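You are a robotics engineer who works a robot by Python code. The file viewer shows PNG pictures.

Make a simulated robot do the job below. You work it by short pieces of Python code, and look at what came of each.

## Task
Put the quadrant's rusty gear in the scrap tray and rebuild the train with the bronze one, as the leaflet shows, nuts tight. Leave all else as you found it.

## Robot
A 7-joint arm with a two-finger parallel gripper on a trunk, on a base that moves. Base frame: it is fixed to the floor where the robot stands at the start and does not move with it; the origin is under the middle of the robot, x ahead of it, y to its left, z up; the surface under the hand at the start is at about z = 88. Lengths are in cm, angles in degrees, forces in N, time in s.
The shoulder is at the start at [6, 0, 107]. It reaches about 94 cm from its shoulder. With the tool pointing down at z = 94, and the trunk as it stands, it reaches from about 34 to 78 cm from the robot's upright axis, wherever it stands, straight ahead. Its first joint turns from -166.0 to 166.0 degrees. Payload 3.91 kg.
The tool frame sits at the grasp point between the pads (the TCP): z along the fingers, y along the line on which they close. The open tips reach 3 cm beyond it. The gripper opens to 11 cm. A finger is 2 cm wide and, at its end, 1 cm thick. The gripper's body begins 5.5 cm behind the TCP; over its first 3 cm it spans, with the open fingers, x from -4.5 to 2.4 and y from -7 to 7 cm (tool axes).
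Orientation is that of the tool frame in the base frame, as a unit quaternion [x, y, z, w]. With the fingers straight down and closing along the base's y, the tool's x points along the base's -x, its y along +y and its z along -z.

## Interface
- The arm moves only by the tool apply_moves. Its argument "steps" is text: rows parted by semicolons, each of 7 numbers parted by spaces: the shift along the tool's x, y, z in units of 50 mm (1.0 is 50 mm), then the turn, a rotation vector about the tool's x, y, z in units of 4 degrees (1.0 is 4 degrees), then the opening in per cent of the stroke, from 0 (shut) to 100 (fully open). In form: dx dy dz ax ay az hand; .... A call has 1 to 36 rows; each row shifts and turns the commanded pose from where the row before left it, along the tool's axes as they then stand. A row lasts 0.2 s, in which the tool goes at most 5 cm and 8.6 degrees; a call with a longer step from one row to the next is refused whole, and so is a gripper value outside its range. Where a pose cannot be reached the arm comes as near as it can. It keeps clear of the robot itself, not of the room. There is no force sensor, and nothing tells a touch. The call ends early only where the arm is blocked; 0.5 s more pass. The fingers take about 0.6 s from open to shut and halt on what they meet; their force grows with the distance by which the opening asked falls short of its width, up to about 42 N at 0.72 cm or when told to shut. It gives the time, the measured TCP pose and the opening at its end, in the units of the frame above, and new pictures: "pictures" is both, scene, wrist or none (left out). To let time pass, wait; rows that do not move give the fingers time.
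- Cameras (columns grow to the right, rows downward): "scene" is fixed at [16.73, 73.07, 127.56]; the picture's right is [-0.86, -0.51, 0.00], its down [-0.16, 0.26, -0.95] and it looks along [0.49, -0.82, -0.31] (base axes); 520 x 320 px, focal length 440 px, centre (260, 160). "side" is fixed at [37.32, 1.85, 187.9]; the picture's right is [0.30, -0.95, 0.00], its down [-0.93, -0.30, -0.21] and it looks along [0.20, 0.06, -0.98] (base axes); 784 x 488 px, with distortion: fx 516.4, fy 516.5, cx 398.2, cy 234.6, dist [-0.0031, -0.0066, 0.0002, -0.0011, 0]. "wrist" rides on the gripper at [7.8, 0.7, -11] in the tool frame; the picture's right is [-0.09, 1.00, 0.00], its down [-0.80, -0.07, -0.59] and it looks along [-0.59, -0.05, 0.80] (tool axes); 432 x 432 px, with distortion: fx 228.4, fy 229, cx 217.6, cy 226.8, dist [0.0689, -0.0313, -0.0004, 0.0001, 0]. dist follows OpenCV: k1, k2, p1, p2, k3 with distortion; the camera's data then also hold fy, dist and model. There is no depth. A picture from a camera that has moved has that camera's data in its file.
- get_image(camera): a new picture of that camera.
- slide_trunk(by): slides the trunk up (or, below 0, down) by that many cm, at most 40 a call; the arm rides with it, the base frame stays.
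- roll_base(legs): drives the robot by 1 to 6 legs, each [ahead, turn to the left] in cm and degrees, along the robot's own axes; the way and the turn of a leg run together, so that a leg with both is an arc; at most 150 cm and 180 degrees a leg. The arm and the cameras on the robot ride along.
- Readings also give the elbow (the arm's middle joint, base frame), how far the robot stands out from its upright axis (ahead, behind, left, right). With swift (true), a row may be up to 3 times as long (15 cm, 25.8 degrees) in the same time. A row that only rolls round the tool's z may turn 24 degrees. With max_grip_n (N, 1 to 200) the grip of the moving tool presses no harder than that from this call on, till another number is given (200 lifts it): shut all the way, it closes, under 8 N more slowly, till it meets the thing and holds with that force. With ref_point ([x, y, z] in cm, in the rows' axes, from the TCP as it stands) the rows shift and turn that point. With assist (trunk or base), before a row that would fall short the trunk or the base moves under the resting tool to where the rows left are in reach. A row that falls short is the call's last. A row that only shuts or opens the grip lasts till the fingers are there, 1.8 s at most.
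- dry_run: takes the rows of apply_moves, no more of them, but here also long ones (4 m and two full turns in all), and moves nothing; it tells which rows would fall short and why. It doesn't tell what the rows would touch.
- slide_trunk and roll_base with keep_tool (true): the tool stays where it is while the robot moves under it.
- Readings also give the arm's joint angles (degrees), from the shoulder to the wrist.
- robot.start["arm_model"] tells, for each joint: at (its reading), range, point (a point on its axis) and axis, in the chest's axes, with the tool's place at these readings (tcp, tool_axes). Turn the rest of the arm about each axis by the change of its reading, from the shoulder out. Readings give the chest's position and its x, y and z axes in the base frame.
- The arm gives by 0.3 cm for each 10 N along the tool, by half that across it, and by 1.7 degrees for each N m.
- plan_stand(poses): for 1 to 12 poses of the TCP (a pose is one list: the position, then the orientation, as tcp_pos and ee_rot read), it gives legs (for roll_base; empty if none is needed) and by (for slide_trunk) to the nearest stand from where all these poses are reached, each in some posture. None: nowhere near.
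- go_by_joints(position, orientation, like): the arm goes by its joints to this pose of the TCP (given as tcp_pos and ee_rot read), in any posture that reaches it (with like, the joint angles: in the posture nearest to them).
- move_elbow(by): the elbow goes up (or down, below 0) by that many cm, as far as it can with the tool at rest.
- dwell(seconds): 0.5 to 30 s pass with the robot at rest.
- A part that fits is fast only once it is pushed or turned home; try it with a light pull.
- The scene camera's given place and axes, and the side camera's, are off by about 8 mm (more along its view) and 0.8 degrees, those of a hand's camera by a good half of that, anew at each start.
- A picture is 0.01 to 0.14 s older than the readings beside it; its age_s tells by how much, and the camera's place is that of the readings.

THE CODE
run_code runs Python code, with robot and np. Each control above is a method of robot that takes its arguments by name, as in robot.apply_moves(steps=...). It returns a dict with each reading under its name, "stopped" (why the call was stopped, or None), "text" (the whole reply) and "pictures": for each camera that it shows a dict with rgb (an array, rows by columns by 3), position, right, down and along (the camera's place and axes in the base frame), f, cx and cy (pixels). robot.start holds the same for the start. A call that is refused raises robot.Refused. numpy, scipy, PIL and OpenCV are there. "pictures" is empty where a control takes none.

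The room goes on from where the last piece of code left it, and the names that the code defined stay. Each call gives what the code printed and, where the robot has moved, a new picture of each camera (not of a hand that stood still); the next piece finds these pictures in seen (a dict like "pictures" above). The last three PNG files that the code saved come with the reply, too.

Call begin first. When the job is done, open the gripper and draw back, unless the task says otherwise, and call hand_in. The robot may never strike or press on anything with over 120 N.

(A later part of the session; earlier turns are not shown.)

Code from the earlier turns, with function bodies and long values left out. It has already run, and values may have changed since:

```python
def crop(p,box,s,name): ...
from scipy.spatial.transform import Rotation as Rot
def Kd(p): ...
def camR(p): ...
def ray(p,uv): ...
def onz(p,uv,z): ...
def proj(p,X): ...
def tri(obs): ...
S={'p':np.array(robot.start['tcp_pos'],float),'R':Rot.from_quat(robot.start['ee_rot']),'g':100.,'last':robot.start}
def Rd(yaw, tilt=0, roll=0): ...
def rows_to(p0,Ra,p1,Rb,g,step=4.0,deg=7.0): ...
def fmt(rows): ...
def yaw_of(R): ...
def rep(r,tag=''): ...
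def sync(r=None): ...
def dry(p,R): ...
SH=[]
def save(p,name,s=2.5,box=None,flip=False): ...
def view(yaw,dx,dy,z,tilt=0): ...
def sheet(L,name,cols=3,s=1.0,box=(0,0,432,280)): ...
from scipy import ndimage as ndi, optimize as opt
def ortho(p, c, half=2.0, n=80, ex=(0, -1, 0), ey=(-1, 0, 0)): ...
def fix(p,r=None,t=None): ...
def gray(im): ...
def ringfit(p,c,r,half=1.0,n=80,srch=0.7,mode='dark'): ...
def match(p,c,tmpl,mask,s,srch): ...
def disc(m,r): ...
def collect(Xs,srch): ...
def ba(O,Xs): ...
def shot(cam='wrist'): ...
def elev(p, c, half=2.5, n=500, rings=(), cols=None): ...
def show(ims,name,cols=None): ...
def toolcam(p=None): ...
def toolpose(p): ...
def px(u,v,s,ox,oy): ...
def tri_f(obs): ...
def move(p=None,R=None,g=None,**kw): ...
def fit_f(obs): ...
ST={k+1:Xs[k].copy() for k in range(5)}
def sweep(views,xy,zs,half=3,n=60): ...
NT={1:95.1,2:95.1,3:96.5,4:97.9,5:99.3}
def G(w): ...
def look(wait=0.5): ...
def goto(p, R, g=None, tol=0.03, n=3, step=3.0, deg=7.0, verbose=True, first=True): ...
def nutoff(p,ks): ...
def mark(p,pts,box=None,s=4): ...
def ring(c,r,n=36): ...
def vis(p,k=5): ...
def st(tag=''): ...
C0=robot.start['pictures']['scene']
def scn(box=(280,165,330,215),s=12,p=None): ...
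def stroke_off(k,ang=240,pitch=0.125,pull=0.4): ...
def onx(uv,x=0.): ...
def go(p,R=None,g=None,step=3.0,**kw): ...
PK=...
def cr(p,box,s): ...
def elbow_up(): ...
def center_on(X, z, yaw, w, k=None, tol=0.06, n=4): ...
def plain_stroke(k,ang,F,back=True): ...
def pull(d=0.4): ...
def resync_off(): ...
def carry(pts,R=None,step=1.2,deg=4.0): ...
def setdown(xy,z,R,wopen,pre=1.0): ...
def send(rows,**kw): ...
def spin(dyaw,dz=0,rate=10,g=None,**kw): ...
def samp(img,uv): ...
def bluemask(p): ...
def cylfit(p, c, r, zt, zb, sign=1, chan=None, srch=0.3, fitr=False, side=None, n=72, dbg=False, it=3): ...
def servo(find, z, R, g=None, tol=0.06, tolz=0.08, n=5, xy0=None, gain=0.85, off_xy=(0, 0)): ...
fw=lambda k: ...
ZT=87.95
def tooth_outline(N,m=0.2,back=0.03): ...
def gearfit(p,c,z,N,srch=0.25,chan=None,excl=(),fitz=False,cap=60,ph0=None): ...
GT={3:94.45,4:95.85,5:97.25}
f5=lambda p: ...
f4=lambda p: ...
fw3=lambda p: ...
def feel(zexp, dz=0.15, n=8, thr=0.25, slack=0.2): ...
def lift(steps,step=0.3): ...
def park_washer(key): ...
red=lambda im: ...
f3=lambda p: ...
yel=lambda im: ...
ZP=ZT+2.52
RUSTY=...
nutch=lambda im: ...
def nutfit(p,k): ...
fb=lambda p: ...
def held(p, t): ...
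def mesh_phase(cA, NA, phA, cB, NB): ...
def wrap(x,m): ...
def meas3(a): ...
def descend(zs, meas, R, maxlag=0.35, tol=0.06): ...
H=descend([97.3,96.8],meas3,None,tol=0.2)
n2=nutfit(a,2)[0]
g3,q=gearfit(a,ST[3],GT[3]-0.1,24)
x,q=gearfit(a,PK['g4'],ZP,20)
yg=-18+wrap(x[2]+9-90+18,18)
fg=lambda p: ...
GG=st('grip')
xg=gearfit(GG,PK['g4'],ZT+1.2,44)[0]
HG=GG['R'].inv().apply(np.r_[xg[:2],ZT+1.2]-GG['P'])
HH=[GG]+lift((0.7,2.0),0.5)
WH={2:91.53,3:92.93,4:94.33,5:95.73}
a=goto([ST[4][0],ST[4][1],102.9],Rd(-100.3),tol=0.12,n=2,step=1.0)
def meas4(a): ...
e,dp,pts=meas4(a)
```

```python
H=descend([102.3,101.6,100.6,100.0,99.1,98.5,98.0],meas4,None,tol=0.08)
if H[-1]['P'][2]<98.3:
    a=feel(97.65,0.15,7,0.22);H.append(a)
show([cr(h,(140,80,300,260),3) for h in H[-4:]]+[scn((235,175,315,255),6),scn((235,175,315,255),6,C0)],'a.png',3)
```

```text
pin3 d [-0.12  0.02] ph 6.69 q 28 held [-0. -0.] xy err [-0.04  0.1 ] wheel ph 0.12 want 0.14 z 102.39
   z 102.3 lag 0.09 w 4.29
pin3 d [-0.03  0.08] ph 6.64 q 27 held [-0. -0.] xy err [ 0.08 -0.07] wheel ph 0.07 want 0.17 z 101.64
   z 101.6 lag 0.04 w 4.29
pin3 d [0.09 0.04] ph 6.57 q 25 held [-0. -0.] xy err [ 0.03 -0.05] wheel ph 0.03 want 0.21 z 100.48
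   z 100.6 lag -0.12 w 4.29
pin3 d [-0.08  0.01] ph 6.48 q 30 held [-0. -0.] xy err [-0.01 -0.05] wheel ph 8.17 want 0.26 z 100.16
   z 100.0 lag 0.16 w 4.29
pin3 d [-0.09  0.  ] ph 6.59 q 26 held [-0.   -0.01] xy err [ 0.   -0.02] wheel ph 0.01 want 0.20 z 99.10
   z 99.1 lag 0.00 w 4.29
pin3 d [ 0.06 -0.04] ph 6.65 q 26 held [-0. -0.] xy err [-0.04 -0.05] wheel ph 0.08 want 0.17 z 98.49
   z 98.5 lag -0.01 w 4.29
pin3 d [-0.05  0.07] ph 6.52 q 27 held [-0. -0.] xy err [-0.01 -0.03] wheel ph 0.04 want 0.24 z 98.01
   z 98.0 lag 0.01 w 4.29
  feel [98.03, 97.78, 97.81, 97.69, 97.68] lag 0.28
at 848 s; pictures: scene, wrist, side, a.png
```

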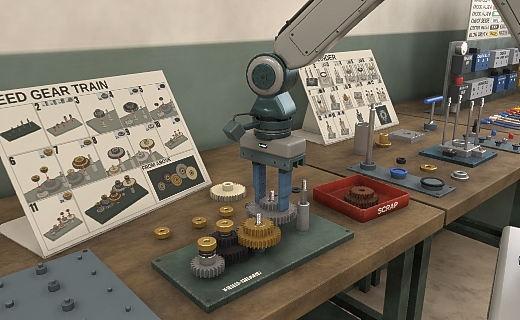

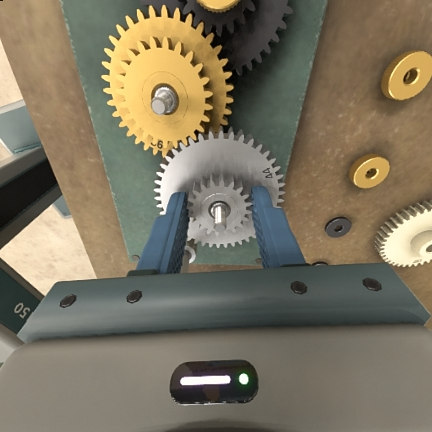

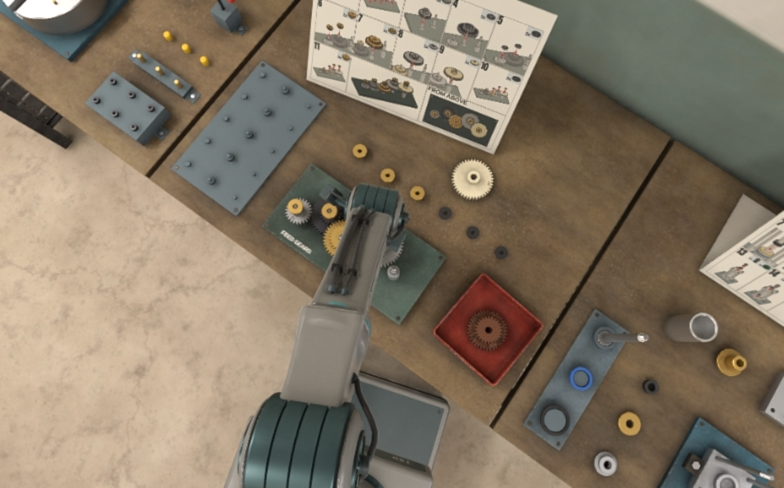

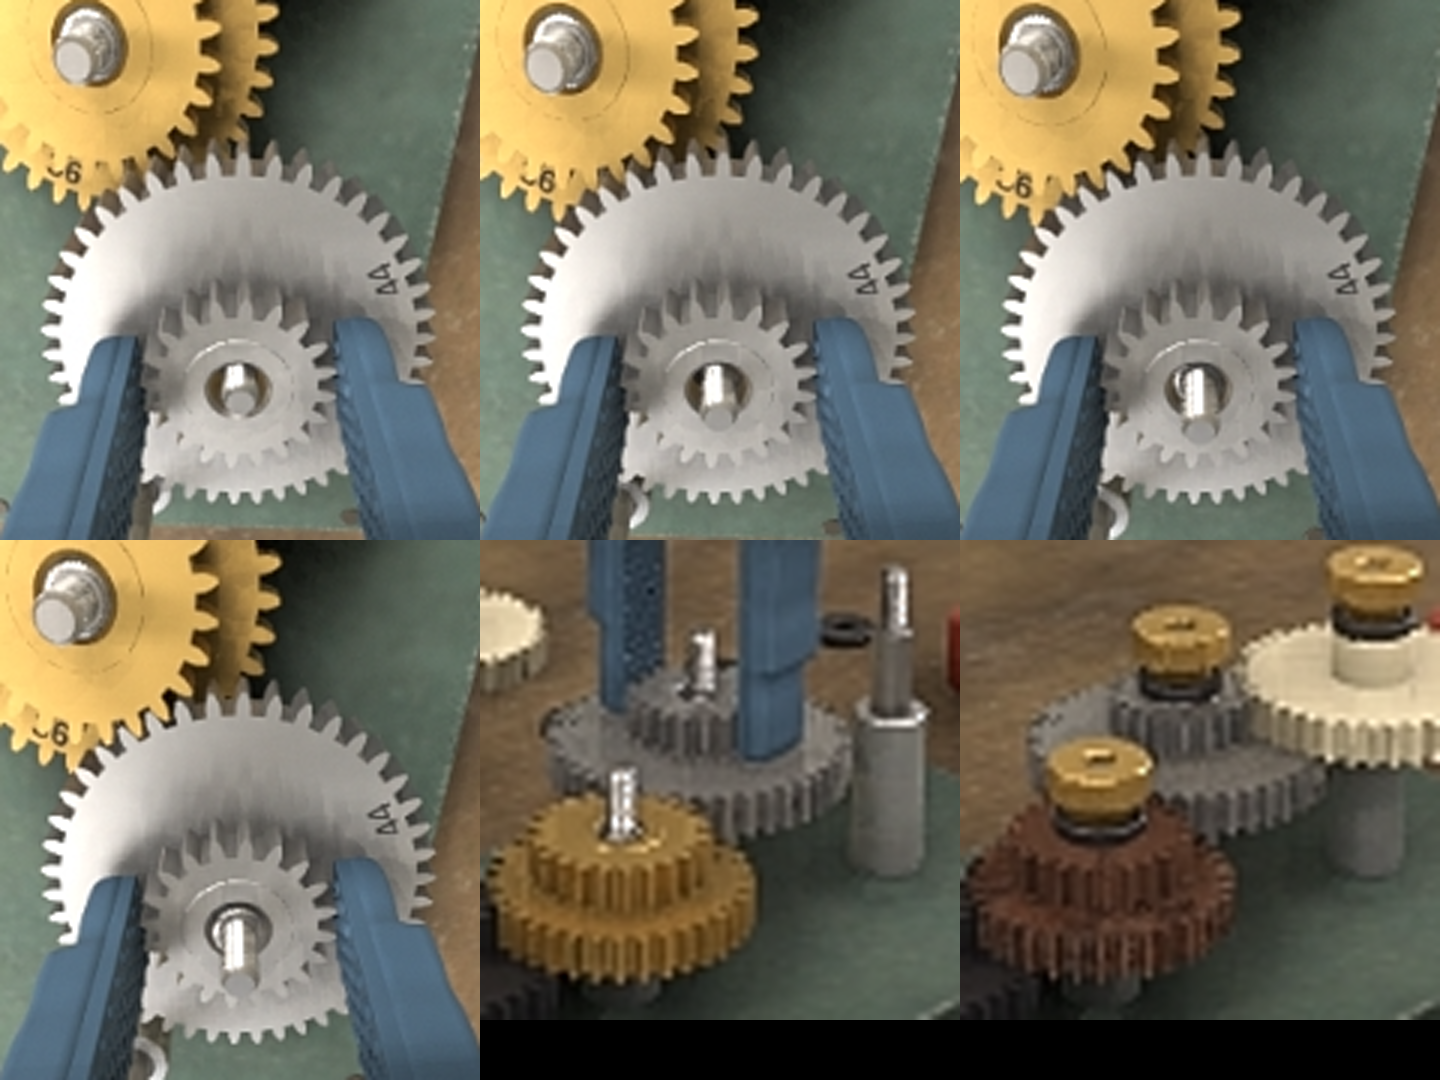

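```python
move(S['p']+[0,0,0.25],quiet=True);move(g=G(5.0),quiet=True);move(g=G(5.6),quiet=True)
move(S['p']+[0,0,5],quiet=True,step=1.0)
go([54,9,106]);go([64,2,104],Rd(-50),G(4));go([*PK['g5'],98],Rd(-18))
fc=lambda p:gearfit(p,PK['g5'],ZT+1.2,40)[0][:2]
a=servo(fc,ZT+1.2+0.3+3,Rd(-18),G(4),xy0=PK['g5'],tolz=0.12,n=4);print(S['off'])
move(g=0,max_grip_n=25,quiet=True);GC=st('grip')
xg=gearfit(GC,PK['g5'],ZT+1.2,40)[0];HC=GC['R'].inv().apply(np.r_[xg[:2],ZT+1.2]-GC['P']);print(xg,HC)
HH=[GC]+lift((0.7,2.0),0.5)
carry([[69,-3,100]]);carry([[60,0,106.5]],Rd(-60));carry([[49.05,5.15,106.5]],Rd(-100))
a=goto([ST[5][0],ST[5][1],104.3],Rd(-100),tol=0.12,n=2,step=1.0)
def meas5(a):
    H=held(a,HC);gw,q2=gearfit(a,H,H[2],40,srch=0.0)
    ex=[(*H[:2],H[2],4.3),(*H[:2],H[2]-1.2,4.3)]
    g4,q3=gearfit(a,ST[4],WH[4],44,srch=0.1,excl=ex);pts=a['gpts'];d=g4[:2]-ST[4][:2]
    gp,q4=gearfit(a,g4[:2],95.68,20,srch=0.0,excl=ex);pts=np.vstack([pts,a['gpts']])
    want=mesh_phase(ST[4],20,gp[2],ST[5],40);e=ST[5][:2]+d-gw[:2]
    print('g4 d',np.round(d,2),np.round(gp[:2]-g4[:2],2),'ph %.2f %.2f q %.0f'%(g4[2],gp[2],q4),'held',np.round(gw[:2]-H[:2],2),'xy err',np.round(e,2),'wheel ph %.2f want %.2f'%(gw[2],want),'z %.2f'%a['P'][2])
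    return e,wrap(want-gw[2],9),pts
e,dp,pts=meas5(a)
show([mark(a,pts,(130,10,340,260),3),scn((265,140,345,230),8)],'a.png')
```

```text
e [ 0.02 -0.17 -0.06] er [-0.22  0.51  0.27]
  e [ 0.05  0.01 -0.09] er [ 0.12  0.09 -0.2 ]
[ 0.01741624 -0.18703197 -0.19333246]
grip P [72.39 -4.   92.45] P-cmd [0.1  0.19 0.11] rerr [ 0.54 -0.41  0.07] yaw -17.7 w 2.4 j7 16.1
[72.39510462 -4.02647733  1.11104941] [-0.02835118 -0.03593289  3.30063127]
0.7 P [72.41 -4.13 93.19] P-cmd [0.13 0.05 0.14] rerr [ 0.38 -0.4  -0.02] yaw -17.7 w 2.4 j7 16.0
2.0 P [72.45 -4.11 95.24] P-cmd [0.16 0.08 0.19] rerr [ 0.51 -0.35 -0.02] yaw -17.7 w 2.4 j7 16.0
at [ 49.     5.2  104.29] e [ 0.03 -0.06  0.01] er [ 0.18 -0.02  0.15] off [-0.06 -0.21  0.05] it 1 w 2.4 j7 104.5
g4 d [-0.07  0.13] [ 0.01 -0.  ] ph 0.16 16.44 q 26 held [0.02 0.16] xy err [-0.02 -0.06] wheel ph 1.55 want 8.77 z 104.29
at 874 s; pictures: scene, wrist, side, a.png
```

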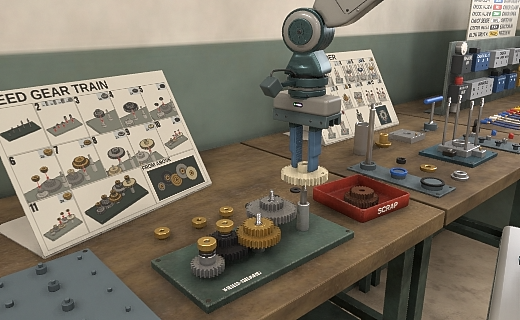

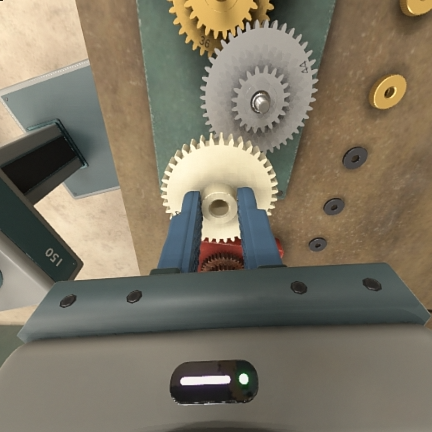

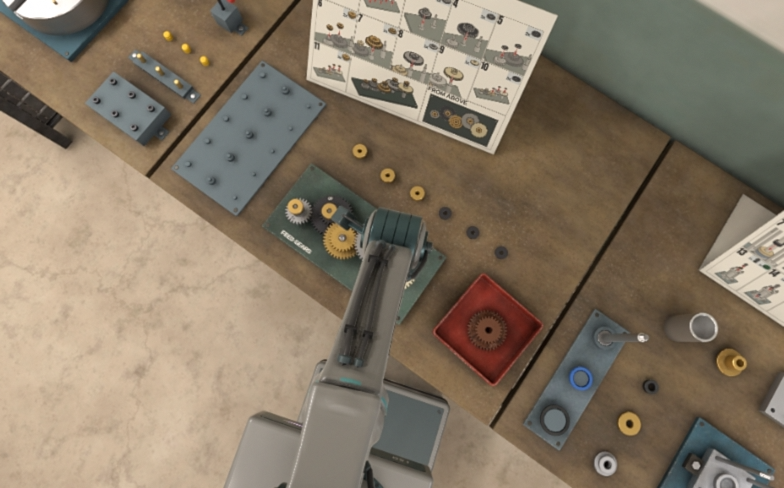

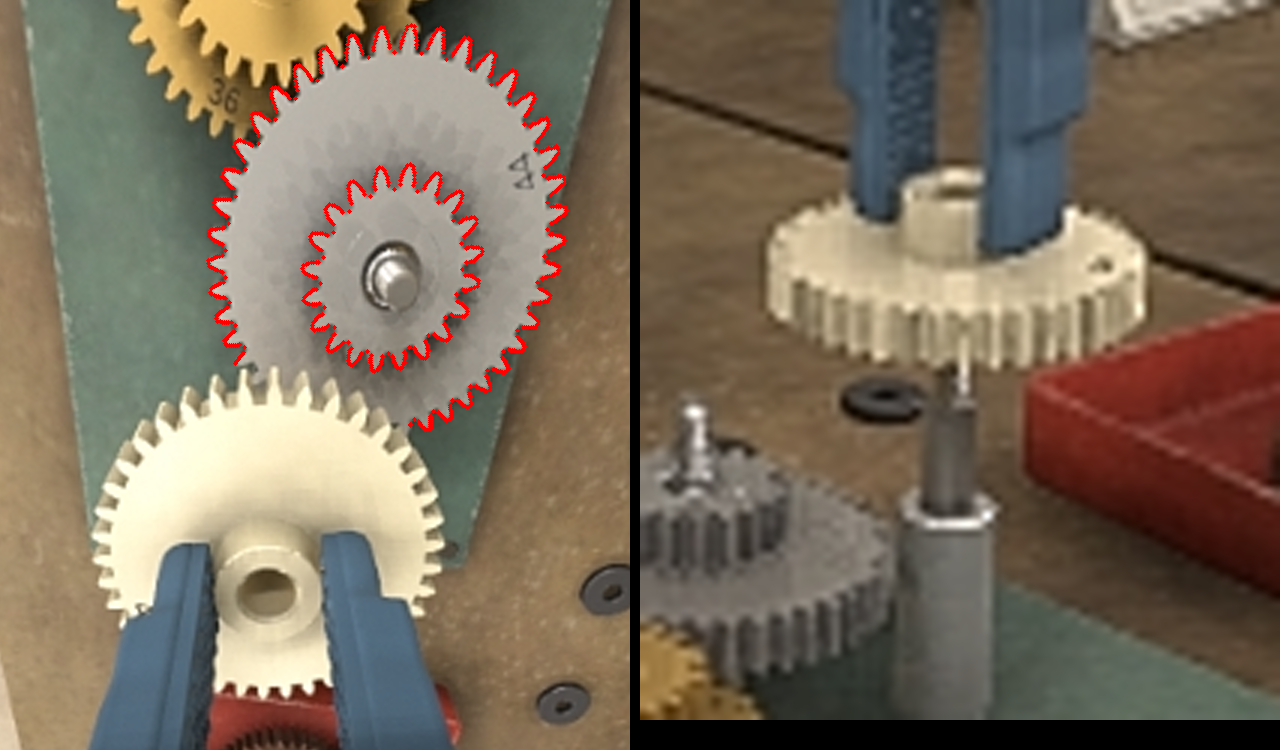

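```python
recent=[fix(p) for p in SH[-8:] if p['cam']=='wrist']
for p in recent:
    p['P'],p['R']=toolpose(p);q=toolcam(p)
    # fit in the tool frame, flipped so that z is up
    F=np.diag([-1,1,-1.]);q2=dict(q);q2['position']=F@q['position']
    for k in('right','down','along'): q2[k]=F@q[k]
    print(np.round(p['P'],1),p['w'],np.round(gearfit(q2,(0,0),-3.3,40,srch=0.2)[0],2),np.round(gearfit(q2,(0,0),-3.3,40,srch=0.2,fitz=True)[0],2))
show([cr(GC,(150,120,290,260),5),cr(HH[-1],(150,120,290,260),5),cr(a,(150,120,290,260),5)],'a.png')
```

```text
[72.4 -3.9 92.5] 3.98 [ 0.02 -0.17  1.44] [ 0.14 -0.19  1.4  -3.54]
[72.4 -4.  92.5] 3.98 [-0.01  0.04  0.82] [ 0.09  0.03  0.82 -3.49]
[72.4 -4.  92.5] 2.4 [ 0.03 -0.04  0.83] [ 0.1  -0.04  0.84 -3.44]
[72.4 -4.1 93.2] 2.4 [ 0.03 -0.04  0.83] [ 0.1  -0.04  0.84 -3.45]
[72.4 -4.1 95.2] 2.4 [ 0.02 -0.04  0.82] [ 0.09 -0.04  0.83 -3.44]
[ 49.1   5.1 104.1] 2.4 [-0.14 -0.04  2.68] [ 0.11 -0.04  2.61 -3.71]
[ 49.    5.2 104.3] 2.4 [-0.14 -0.04  2.72] [ 0.11 -0.04  2.61 -3.71]
at 874 s; pictures: none, as the robot has not moved
```

```python
def toolview(p):
    q=toolcam(p);F=np.diag([-1,1,-1.]);q2=dict(q);q2['position']=F@q['position']
    for k in('right','down','along'): q2[k]=F@q[k]
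    return q2
def tiltfit(p,N,x0,z0):
    q=toolview(p);img=np.log(gray(p['rgb'])+15)*100;co=ndi.spline_filter(img,3);Z,M=tooth_outline(N);bm=bluemask(p)
    def pts(x,d):
        W=(Z+d*M)*np.exp(1j*np.radians(x[2]));X=np.stack([W.real,W.imag,0*W.real],1)
        return Rot.from_rotvec(np.radians([x[4],x[5],0])).apply(X)+[x[0],x[1],x[3]]
    x=np.r_[x0,z0,0,0];u=np.round(proj(q,pts(x,0))).astype(int);ok=~bm[u[:,1],u[:,0]]
    def sc(x):
        uv=proj(q,np.vstack([pts(x,-.035)[ok],pts(x,.035)[ok]]));I=ndi.map_coordinates(co,[uv[:,1],uv[:,0]],order=3,prefilter=False);n=len(I)//2
        return -np.mean(60*np.tanh((I[:n]-I[n:])/60))
    for i in range(2):
        r=opt.minimize(sc,x,method='Nelder-Mead',options=dict(initial_simplex=np.vstack([x,x+np.diag([.03,.03,.5,.08,1,1])]),xatol=2e-3,fatol=1e-4,maxfev=3000));x=r.x
    return np.round(x,2),round(-r.fun,1)
print(tiltfit(HH[-1],40,[0.09,-0.04,0.83],-3.44));print(tiltfit(a,40,[0.11,-0.04,2.61],-3.71))
show([cr(GC,(150,120,290,260),4),cr(HH[-1],(150,120,290,260),4),cr(a,(150,120,290,260),4)],'d.png')
```

```text
(array([ 0.08, -0.04,  0.79, -3.43, -0.14,  0.38]), np.float64(31.8))
(array([ 0.11, -0.04,  2.62, -3.71,  0.03, -0.08]), np.float64(33.6))
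at 874 s; pictures: d.png
```

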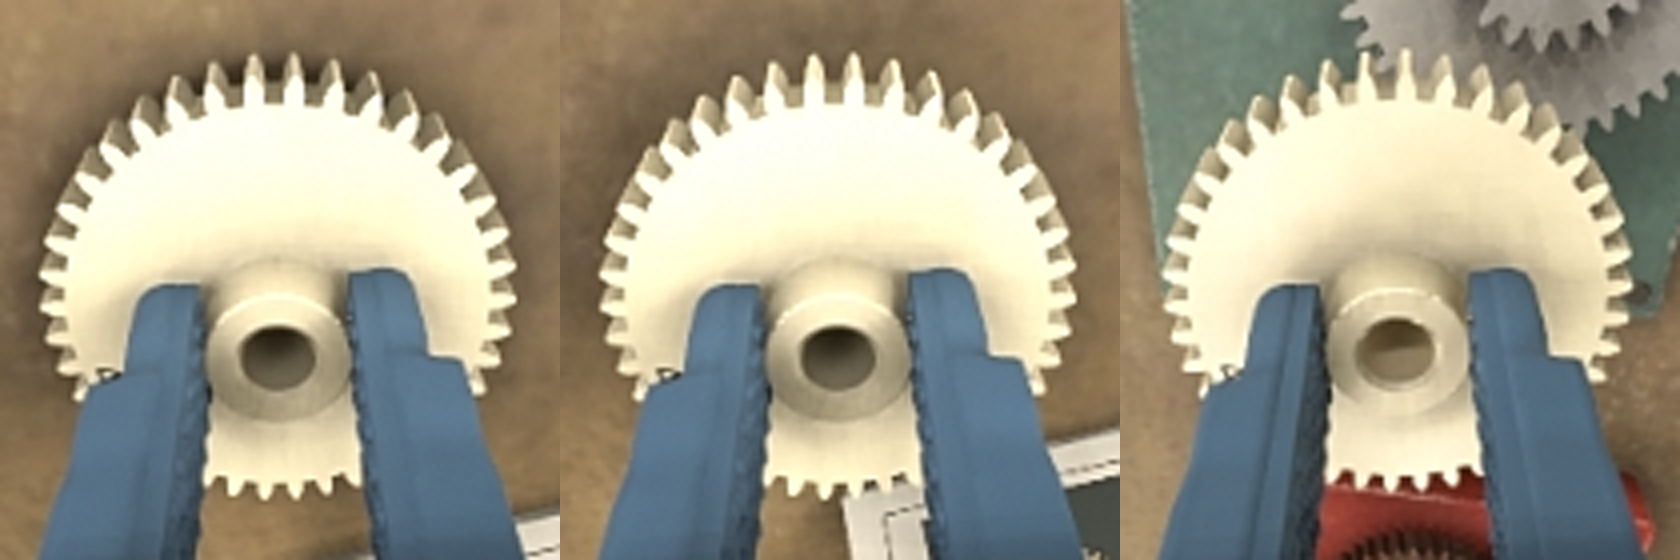

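```python
HC[2]+=0.27
for i in range(3):
    a=look();e,dp,_=meas5(a)
    if np.abs(e).max()<0.07 and abs(dp)<0.35: break
    move(S['p']+np.r_[e*0.85,0],Rot.from_euler('z',dp,degrees=True)*S['R'],quiet=True)
H=descend([103.3,102.3,101.6,100.8,100.2,99.7],meas5,None,tol=0.08)
if H[-1]['P'][2]<100.0:
    a=feel(99.3,0.15,7,0.22);H.append(a)
show([cr(h,(140,80,300,260),3) for h in H[-4:]]+[scn((265,160,345,240),6),scn((265,160,345,240),6,C0)],'e.png',3)
```

```text
g4 d [ 0.1 -0. ] [ 0.   -0.01] ph 0.19 16.45 q 27 held [-0.   -0.01] xy err [0.01 0.12] wheel ph 1.46 want 8.76 z 104.38
g4 d [-0.03  0.14] [ 0.   -0.01] ph 0.11 16.43 q 27 held [-0.01 -0.01] xy err [ 0.08 -0.02] wheel ph 8.89 want 8.77 z 104.29
g4 d [ 0.04 -0.01] [ 0. -0.] ph 0.19 16.42 q 26 held [-0.01 -0.01] xy err [0.01 0.05] wheel ph 8.94 want 8.77 z 104.22
g4 d [-0.01  0.13] [ 0. -0.] ph 0.19 16.51 q 27 held [-0.01 -0.01] xy err [-0.05  0.02] wheel ph 8.98 want 8.73 z 103.33
   z 103.3 lag 0.03 w 2.4
g4 d [-0.    0.07] [-0.   -0.01] ph 0.18 16.46 q 29 held [-0.01 -0.01] xy err [ 0.01 -0.01] wheel ph 8.94 want 8.75 z 102.40
   z 102.3 lag 0.10 w 2.4
g4 d [ 0.01 -0.04] [ 0.   -0.01] ph 0.19 16.45 q 28 held [-0.   -0.01] xy err [0.01 0.04] wheel ph 8.97 want 8.76 z 101.57
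   z 101.6 lag -0.03 w 2.4
g4 d [0.13 0.03] [ 0.   -0.01] ph 0.15 16.47 q 29 held [-0.   -0.01] xy err [-0.02  0.01] wheel ph 8.93 want 8.75 z 100.93
   z 100.8 lag 0.13 w 2.4
g4 d [ 0.06 -0.04] [-0. -0.] ph 0.20 16.48 q 29 held [-0.   -0.01] xy err [-0.01  0.03] wheel ph 8.97 want 8.75 z 100.25
   z 100.2 lag 0.05 w 2.4
g4 d [0.04 0.14] [0. 0.] ph 0.11 16.37 q 29 held [-0.   -0.01] xy err [0.02 0.03] wheel ph 8.83 want 8.80 z 99.74
   z 99.7 lag 0.04 w 2.4
  feel [99.74, 99.74, 99.58, 99.3, 99.27, 99.27] lag 0.32
at 891 s; pictures: scene, wrist, side, e.png
```

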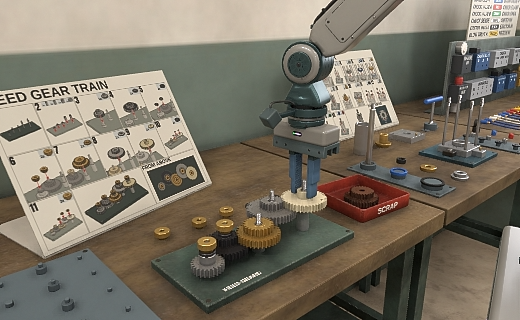

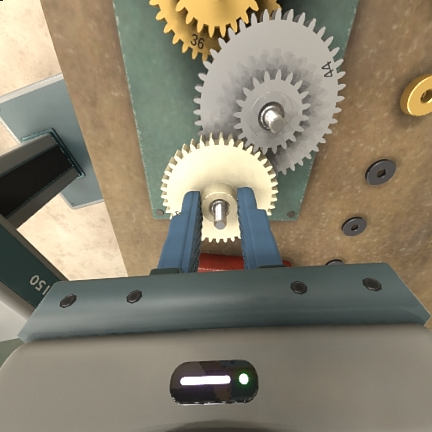

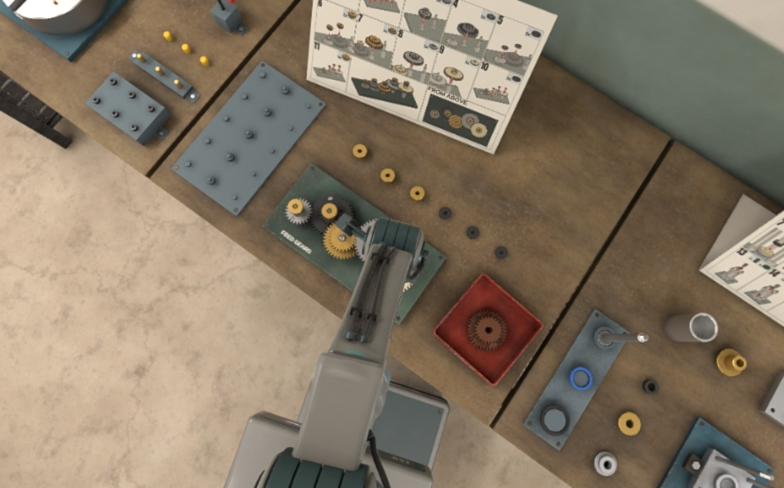

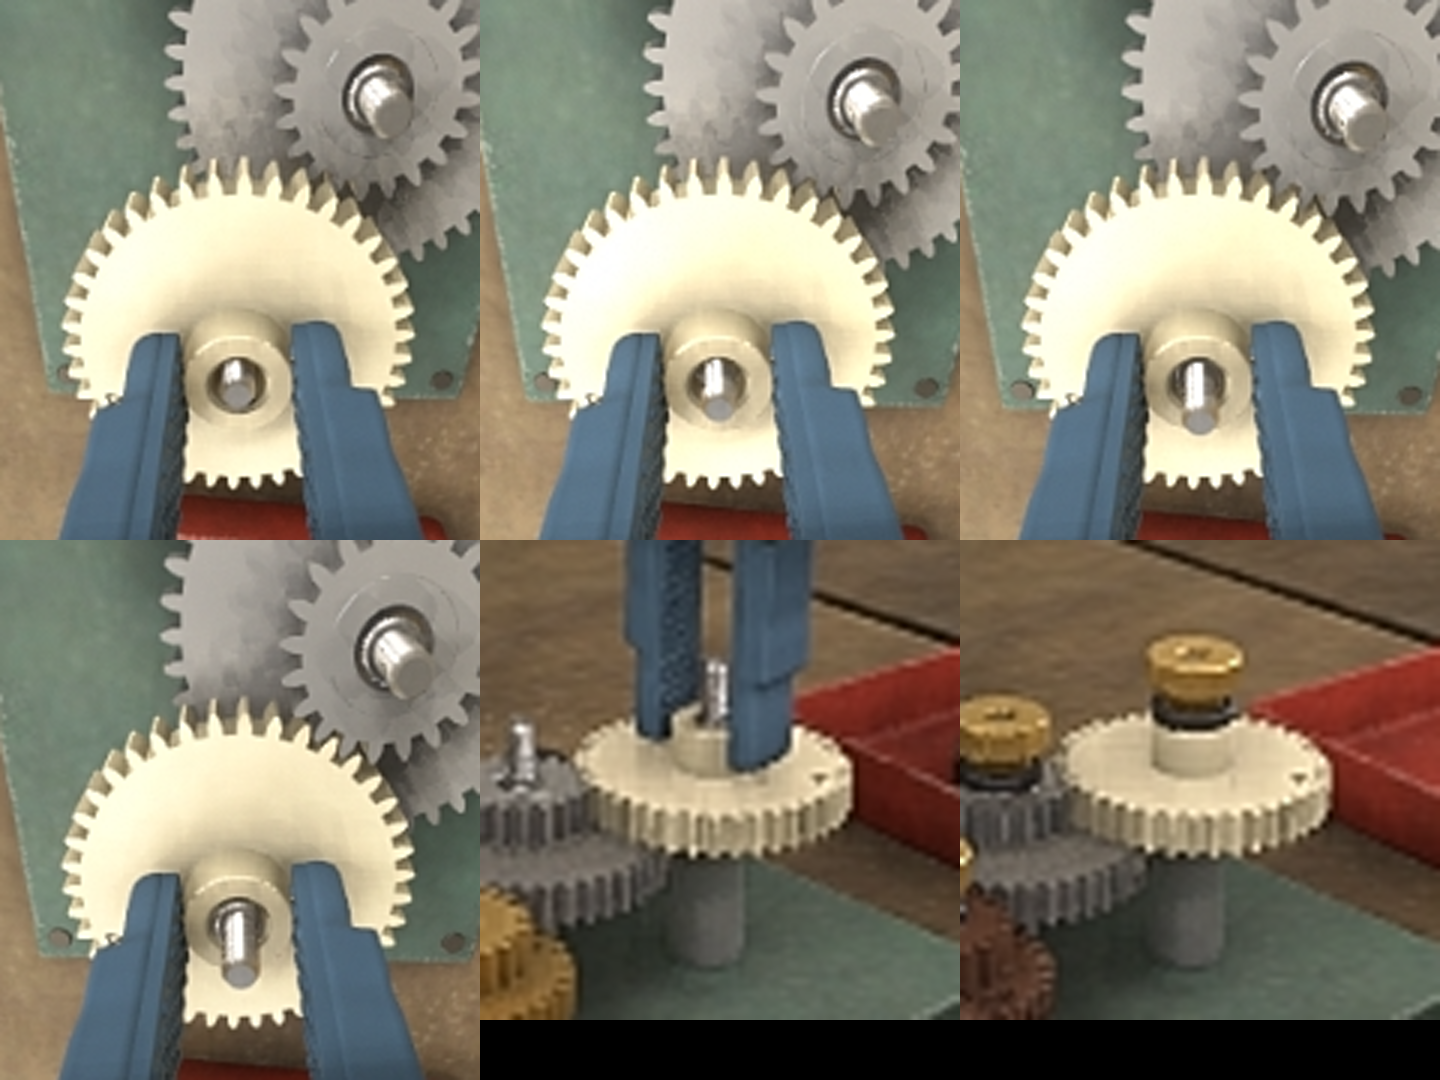

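```python
move(S['p']+[0,0,0.27],quiet=True);move(g=G(3.1),quiet=True);move(g=G(3.8),quiet=True)
move(S['p']+[0,0,5],quiet=True,step=1.0)
def pick_washer(key):
    go([*PK[key],95],Rd(-18),G(3.6))
    f=lambda p:cylfit(p,PK[key],1.3,ZT+0.37,ZT+0.08)[0]
    a=servo(f,91.45,Rd(-18),G(3.6),xy0=PK[key],tolz=0.12,n=4);print(S['off'])
    a=feel(90.95,0.15,7,0.2);move(S['p']+[0,0,a['lag']-0.1],quiet=True)
    move(g=0,max_grip_n=15,quiet=True);b=st('grip');assert b['P'][2]<91.15 and b['w']>2.4
    H=[b]+lift((0.7,2.0),0.5);return H
def heldwasher(p):
    c,rr,res,n=cylfit(toolview(p),(0,0),1.3,-2.63,-2.92,sign=0,fitr=True,srch=0.25);return np.array([-c[0],c[1],2.78]),rr,res,n
go([56,-4,105],Rd(-50));elbow_up()
H=pick_washer('w3')
for h in H: print(heldwasher(h))
HW=heldwasher(H[-1])[0]
show([cr(h,(180,160,260,240),6) for h in H],'a.png',3)
```

```text
e [-0.01  0.1  -0.04] er [-0.55  0.    0.3 ]
  e [ 0.05  0.06 -0.14] er [-0.14  0.29 -0.15]
  e [ 0.09 -0.03  0.08] er [-0.02  0.18 -0.1 ]
  e [-0.02 -0.01 -0.09] er [-0.14  0.3  -0.25]
[ 0.03053686 -0.10136296 -0.13175427]
  feel [91.54, 91.32, 91.17, 91.0, 90.98, 90.97, 90.98] lag 0.34
grip P [ 59.77 -13.7   91.04] P-cmd [-0.09  0.06  0.29] rerr [ 0.53 -0.34 -0.09] yaw -17.8 w 2.54 j7 5.0
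0.7 P [ 59.7  -13.64  91.42] P-cmd [-0.16  0.12 -0.03] rerr [ 0.34 -0.2  -0.18] yaw -17.9 w 2.54 j7 5.1
2.0 P [ 59.95 -13.7   93.45] P-cmd [ 0.08  0.06 -0.  ] rerr [ 0.34 -0.26 -0.09] yaw -17.8 w 2.54 j7 4.8
(array([-0.15088734, -0.05217875,  2.78      ]), np.float64(1.2159055049563647), np.float64(0.013661264694426958), 49)
(array([-0.15326949, -0.05183162,  2.78      ]), np.float64(1.2160299641730397), np.float64(0.011553355205751308), 49)
(array([-0.06653483, -0.03431628,  2.78      ]), np.float64(1.2835661451624643), np.float64(0.011363797973542589), 48)
at 914 s; pictures: scene, wrist, side, a.png
```

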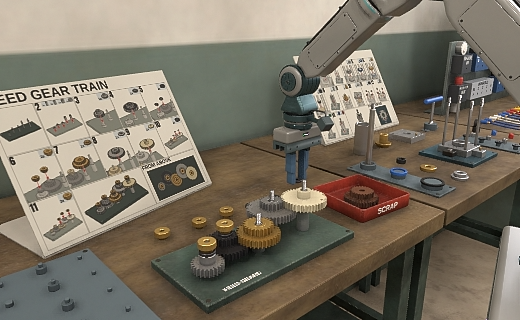

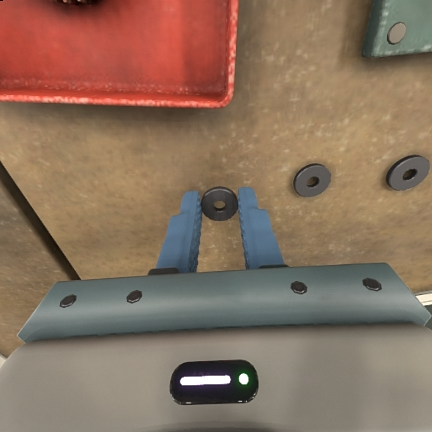

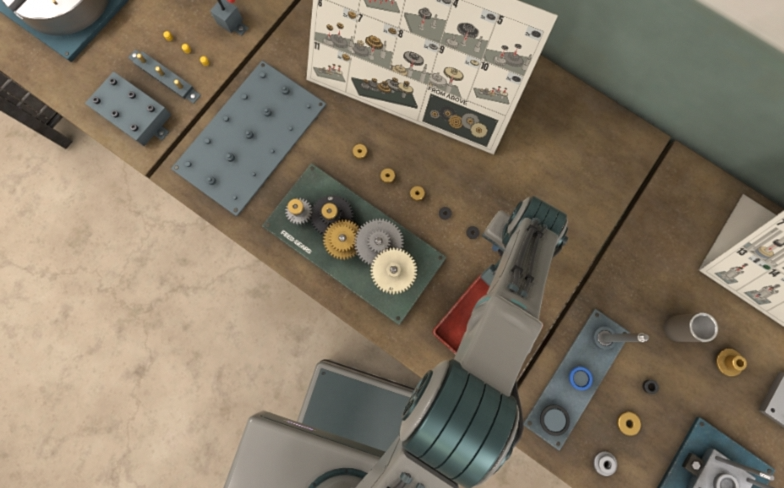

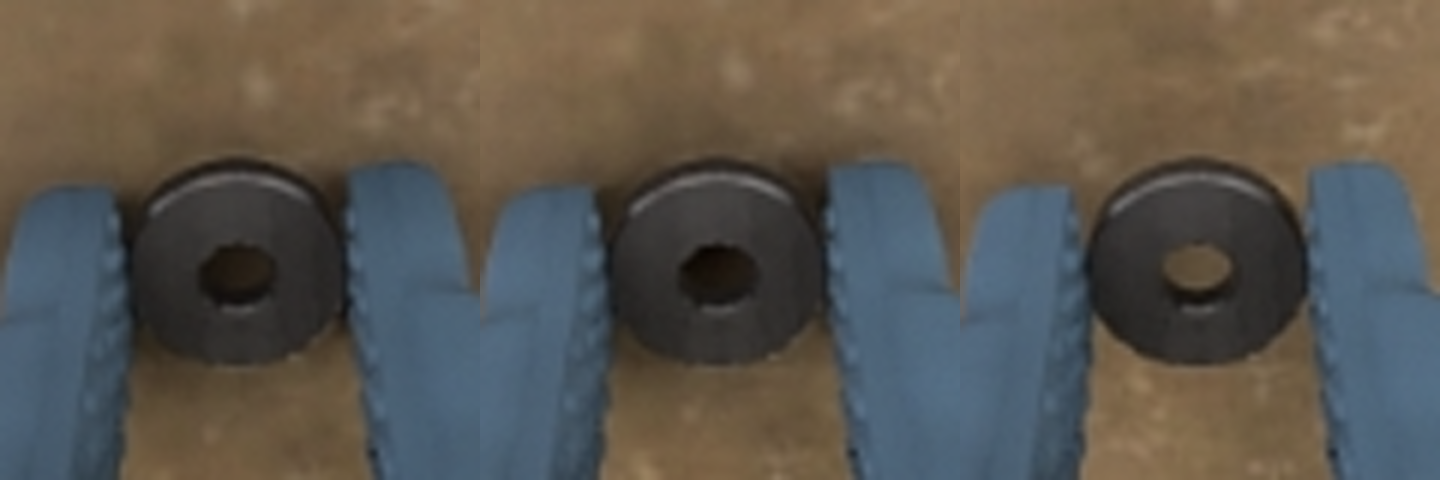

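```python
def heldwasher(p):
    c,rr,res,n=cylfit(toolview(p),(0,0),1.3,-2.63,-2.92,sign=1,fitr=True,srch=0.2);return np.array([-c[0],c[1],2.78]),rr,res,n
def studxy(a,k,ex):
    # apparent place of stud k in this picture, from its own gear and from the neighbour under the camera
    if k==3:
        own=gearfit(a,ST[3],WH[3],36,srch=0.1,excl=ex+[(*ST[3][:2],94.3,2.7),(*ST[4][:2],WH[4],4.7),(*ST[2][:2],NT[2],1.5)])[0][:2];nb=nutfit(a,2)[0]+(ST[3]-ST[2])[:2]+[0.01,0.03]
    if k==4:
        own=gearfit(a,ST[4],WH[4],44,srch=0.1,excl=ex+[(*ST[5][:2],WH[5],4.3),(*ST[4][:2],95.7,2.3)])[0][:2];nb=gearfit(a,ST[3],94.3,24,srch=0.1,excl=ex+[(*ST[3][:2],NT[3],1.5)])[0][:2]+(ST[4]-ST[3])[:2]+[0,-0.02]
    if k==5:
        own=gearfit(a,ST[5],WH[5],40,srch=0.1,excl=ex)[0][:2];nb=gearfit(a,ST[4],WH[4],44,srch=0.1,excl=ex+[(*ST[5][:2],WH[5],4.3)])[0][:2]+(ST[5]-ST[4])[:2]+[0,-0.02]
    return own,nb
def measw(k):
    def f(a):
        hw,rr,res,n=heldwasher(a);H=held(a,hw);own,nb=studxy(a,k,[(*H,1.5)]);e=(own+nb)/2-H[:2]
        print('held',np.round(hw[:2],2),'r %.2f'%rr,'own',np.round(own-H[:2],2),'nb',np.round(nb-H[:2],2),'z %.2f'%a['P'][2]);return e,0
    return f
def align(meas,tol=0.05,n=5,z=None):
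    for i in range(n):
        a=look();e=meas(a)[0]
        if np.abs(e).max()<tol or i==n-1: break
        assert np.abs(e).max()<0.6
        move(S['p']+np.r_[e*0.8,0],quiet=True)
    a['e']=e;return a
carry([[60,-10,98]],step=1.0);carry([[61,5,103]],Rd(-70),step=1.0);carry([[58,15,103]],Rd(-100),step=1.0);carry([[52.1,16,102]],step=1.0)
a=goto([ST[3][0],ST[3][1],100.2],Rd(-100),tol=0.12,n=1,step=0.8)
a=align(measw(3),0.06,4)
show([cr(a,(150,110,290,250),5),scn((233,180,283,240),12)],'a.png')
```

```text
at [ 52.1   15.88 100.19] e [-0.01  0.15  0.01] er [-0.09  0.01  0.09] off [-0.07  0.04 -0.09] it 1 w 2.54 j7 112.6
held [-0.07 -0.03] r 1.29 own [0.06 0.19] nb [0.06 0.14] z 100.19
held [-0.07 -0.03] r 1.29 own [ 0.   -0.02] nb [-0.01 -0.06] z 100.19
at 927 s; pictures: scene, wrist, side, a.png
```

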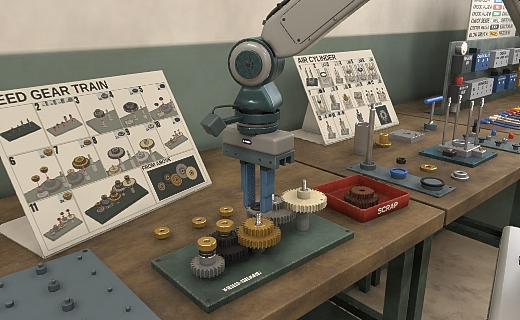

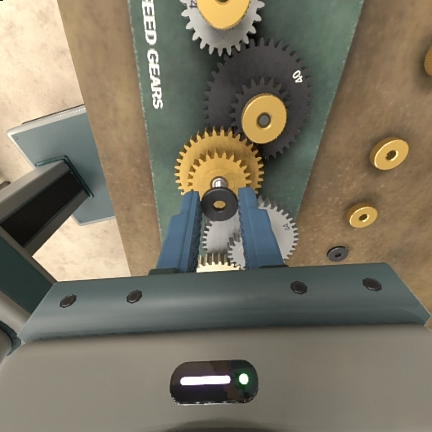

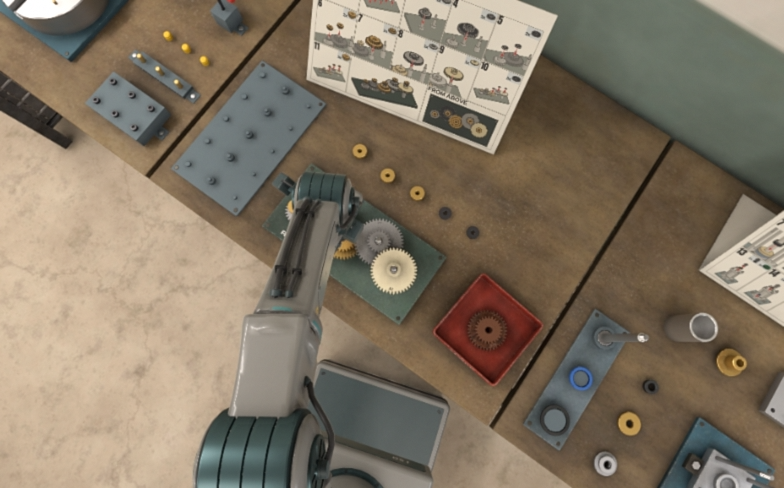

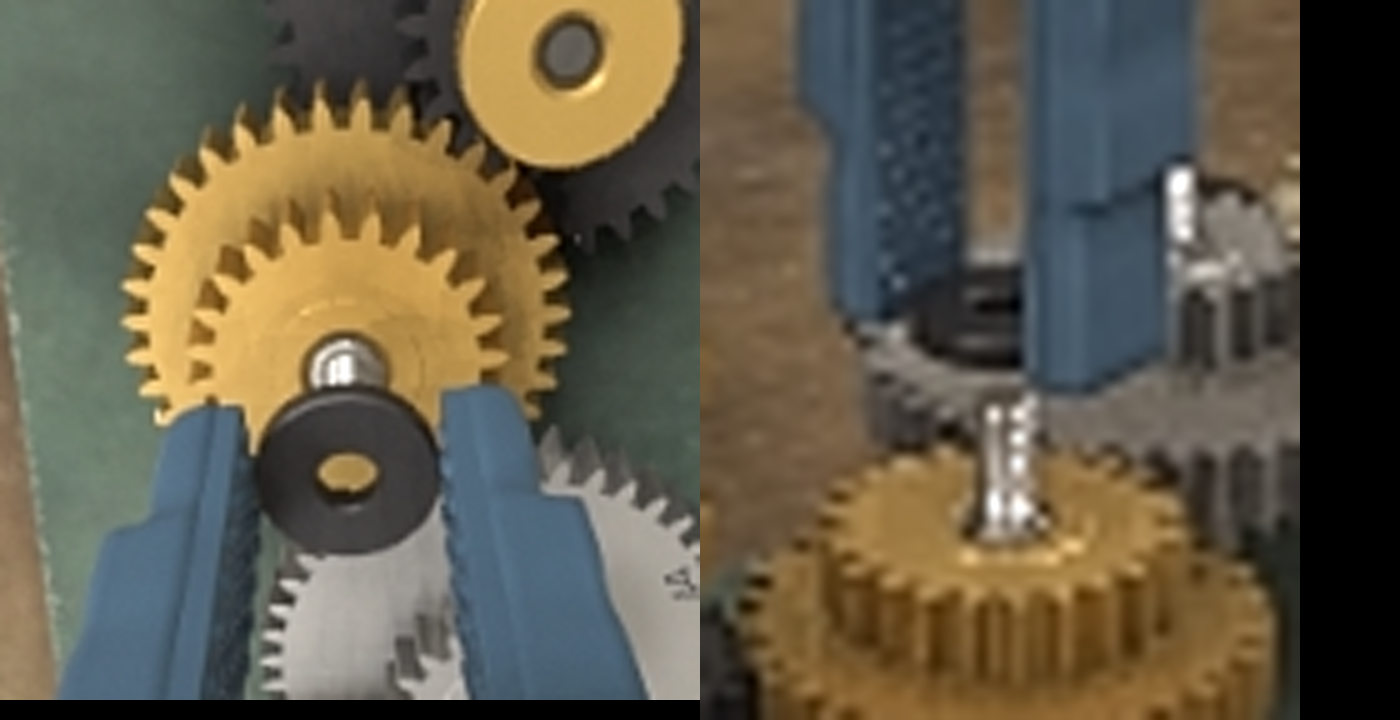

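```python
def put_washer(k):
    zt=ST[k][2]+0.04+3.0
    m=measw(k);move([S['p'][0],S['p'][1],zt+0.3+S['off'][2]],quiet=True,step=0.3);a=align(m,0.055,5)
    H=[a]+descend([zt-0.3,zt-0.8,zt-1.45],m,None,maxlag=0.3,tol=0.15)
    if H[-1]['P'][2]<zt-1.2: H.append(feel(zt-1.83,0.15,6,0.2));ok=True
    else: ok=False
    return H,ok
H,ok=put_washer(3);print(ok)
show([cr(h,(180,160,260,240),5) for h in H]+[scn((233,190,283,240),8)],'a.png',3)
```

```text
held [-0.07 -0.03] r 1.29 own [ 0.05 -0.03] nb [ 0.06 -0.07] z 99.61
held [-0.07 -0.03] r 1.29 own [0.04 0.  ] nb [ 0.01 -0.05] z 98.86
   z 98.94949553990973 lag -0.08 w 2.54
held [-0.07 -0.03] r 1.29 own [0.04 0.  ] nb [ 0.03 -0.04] z 98.42
   z 98.44949553990973 lag -0.03 w 2.54
held [-0.07 -0.04] r 1.29 own [0.02 0.04] nb [ 0.01 -0.02] z 97.77
   z 97.79949553990973 lag -0.03 w 2.54
  feel [97.77, 97.64, 97.56, 97.49, 97.49] lag 0.29
True
at 937 s; pictures: scene, wrist, side, a.png
```

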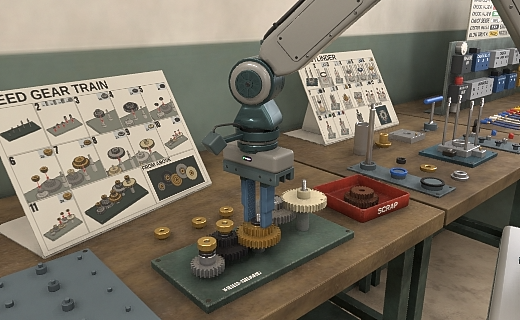

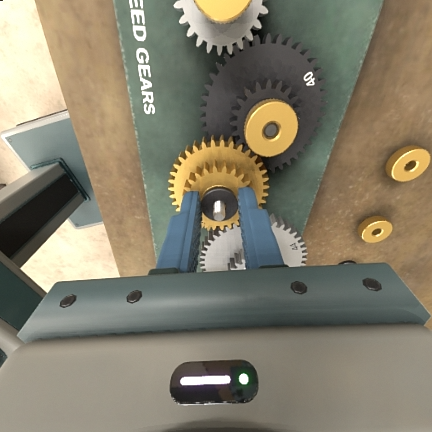

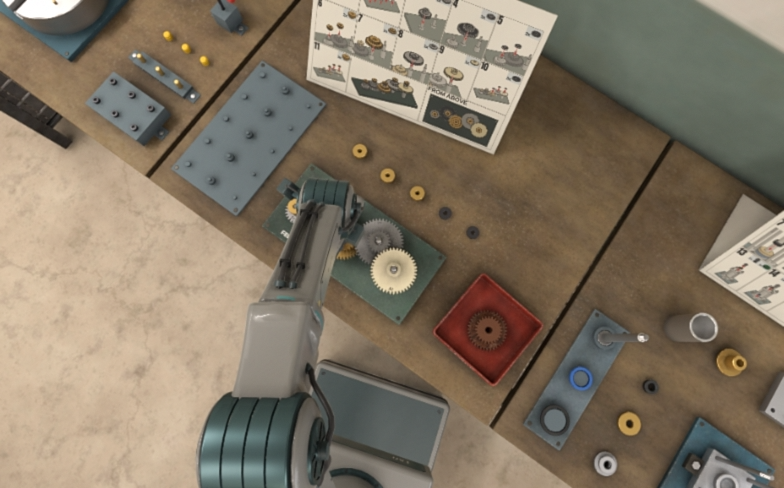

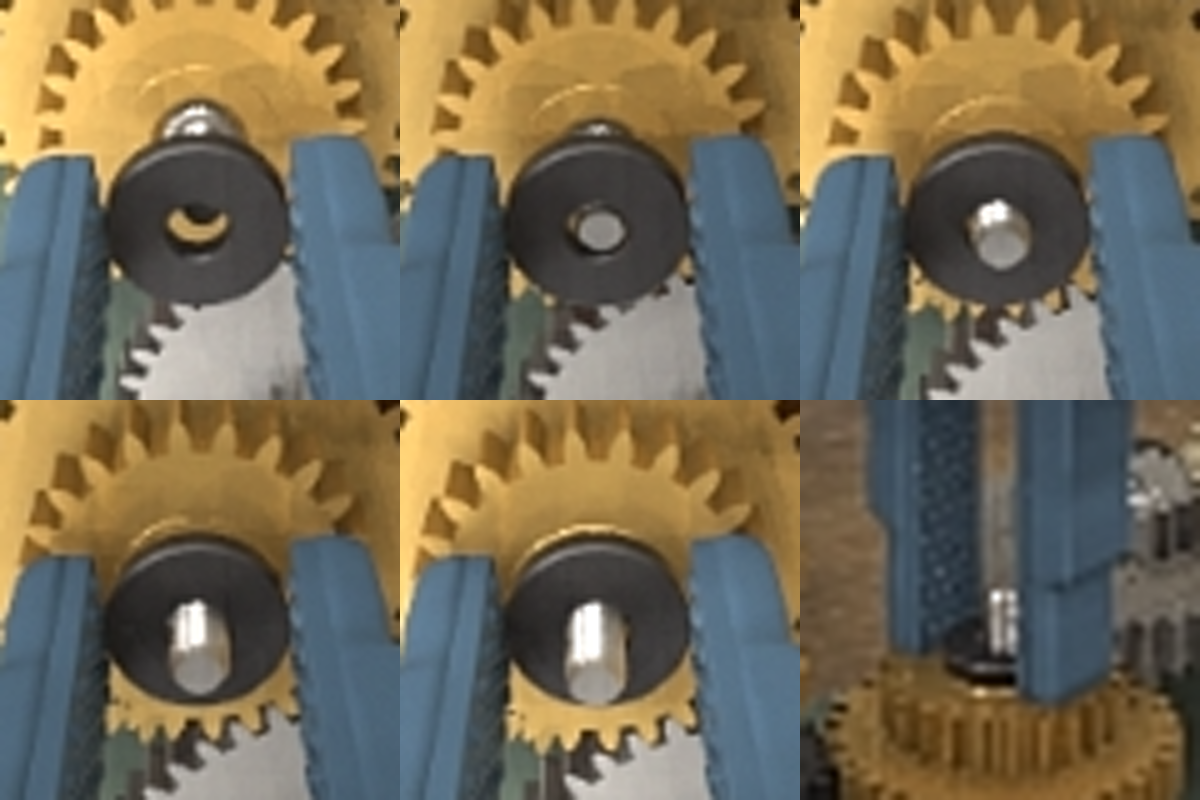

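```python
def release_up(lag,w,up=4.5):
    move(S['p']+[0,0,lag],quiet=True);move(g=G(w),quiet=True);b=look();move(S['p']+[0,0,up],quiet=True,step=1.0);return b,look()
b,c=release_up(0.3,3.3)
show([cr(b,(180,160,260,240),6),cr(c,(180,135,260,215),6)],'b.png')
go([53,15,104]);go([61,0,104],Rd(-45))
H0=pick_washer('w4')
carry([[62,-4,98]],step=1.0);carry([[60,6,103]],Rd(-80),step=1.0);carry([[53.35,9.35,103]],Rd(-100),step=1.0)
a=goto([ST[4][0],ST[4][1],101.6],Rd(-100),tol=0.12,n=1,step=0.8)
a=align(measw(4),0.08,3)
hw,rr,_,_=heldwasher(a);assert abs(hw[0])<0.25 and rr>1.25
H,ok=put_washer(4);print(ok)
show([cr(h,(180,160,260,240),5) for h in H]+[scn((247,170,297,220),8)],'a.png',3)
```

```text
e [ 0.17  0.01 -0.01] er [-0.57  0.61  0.25]
  e [-0.05  0.02  0.07] er [-0.06 -0.29  0.18]
[ 0.02325641  0.06641634 -0.03043419]
  feel [91.38, 91.36, 91.26, 90.98, 90.98, 90.97] lag 0.34
grip P [61.95 -7.1  90.99] P-cmd [-0.01  0.13  0.15] rerr [ 0.52 -0.51 -0.27] yaw -18.0 w 2.52 j7 11.4
0.7 P [61.95 -7.17 91.67] P-cmd [-0.01  0.06  0.13] rerr [ 0.36 -0.41 -0.2 ] yaw -18.0 w 2.5 j7 11.4
2.0 P [61.96 -7.04 93.57] P-cmd [0.   0.2  0.03] rerr [ 0.31 -0.5  -0.25] yaw -18.0 w 2.5 j7 11.3
at [ 53.4    9.35 101.59] e [-0.08 -0.04  0.01] er [-0.22  0.3   0.14] off [ 0.02 -0.04  0.02] it 1 w 2.5 j7 103.9
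held [-0.06 -0.03] r 1.29 own [0.06 0.12] nb [0.03 0.02] z 101.58
held [-0.06 -0.02] r 1.29 own [0.01 0.02] nb [-0.05 -0.03] z 101.15
held [-0.06 -0.03] r 1.29 own [0.01 0.03] nb [-0.03 -0.05] z 100.38
   z 100.35370245223415 lag 0.03 w 2.5
held [-0.06 -0.03] r 1.29 own [-0.04 -0.02] nb [-0.08 -0.09] z 99.96
   z 99.85370245223415 lag 0.10 w 2.5
held [-0.06 -0.03] r 1.29 own [-0.02 -0.01] nb [-0.07 -0.05] z 99.44
   z 99.20370245223414 lag 0.23 w 2.5
  feel [99.44, 99.2, 98.99, 98.87, 98.86] lag 0.26
True
at 977 s; pictures: scene, wrist, side, b.png, a.png
```

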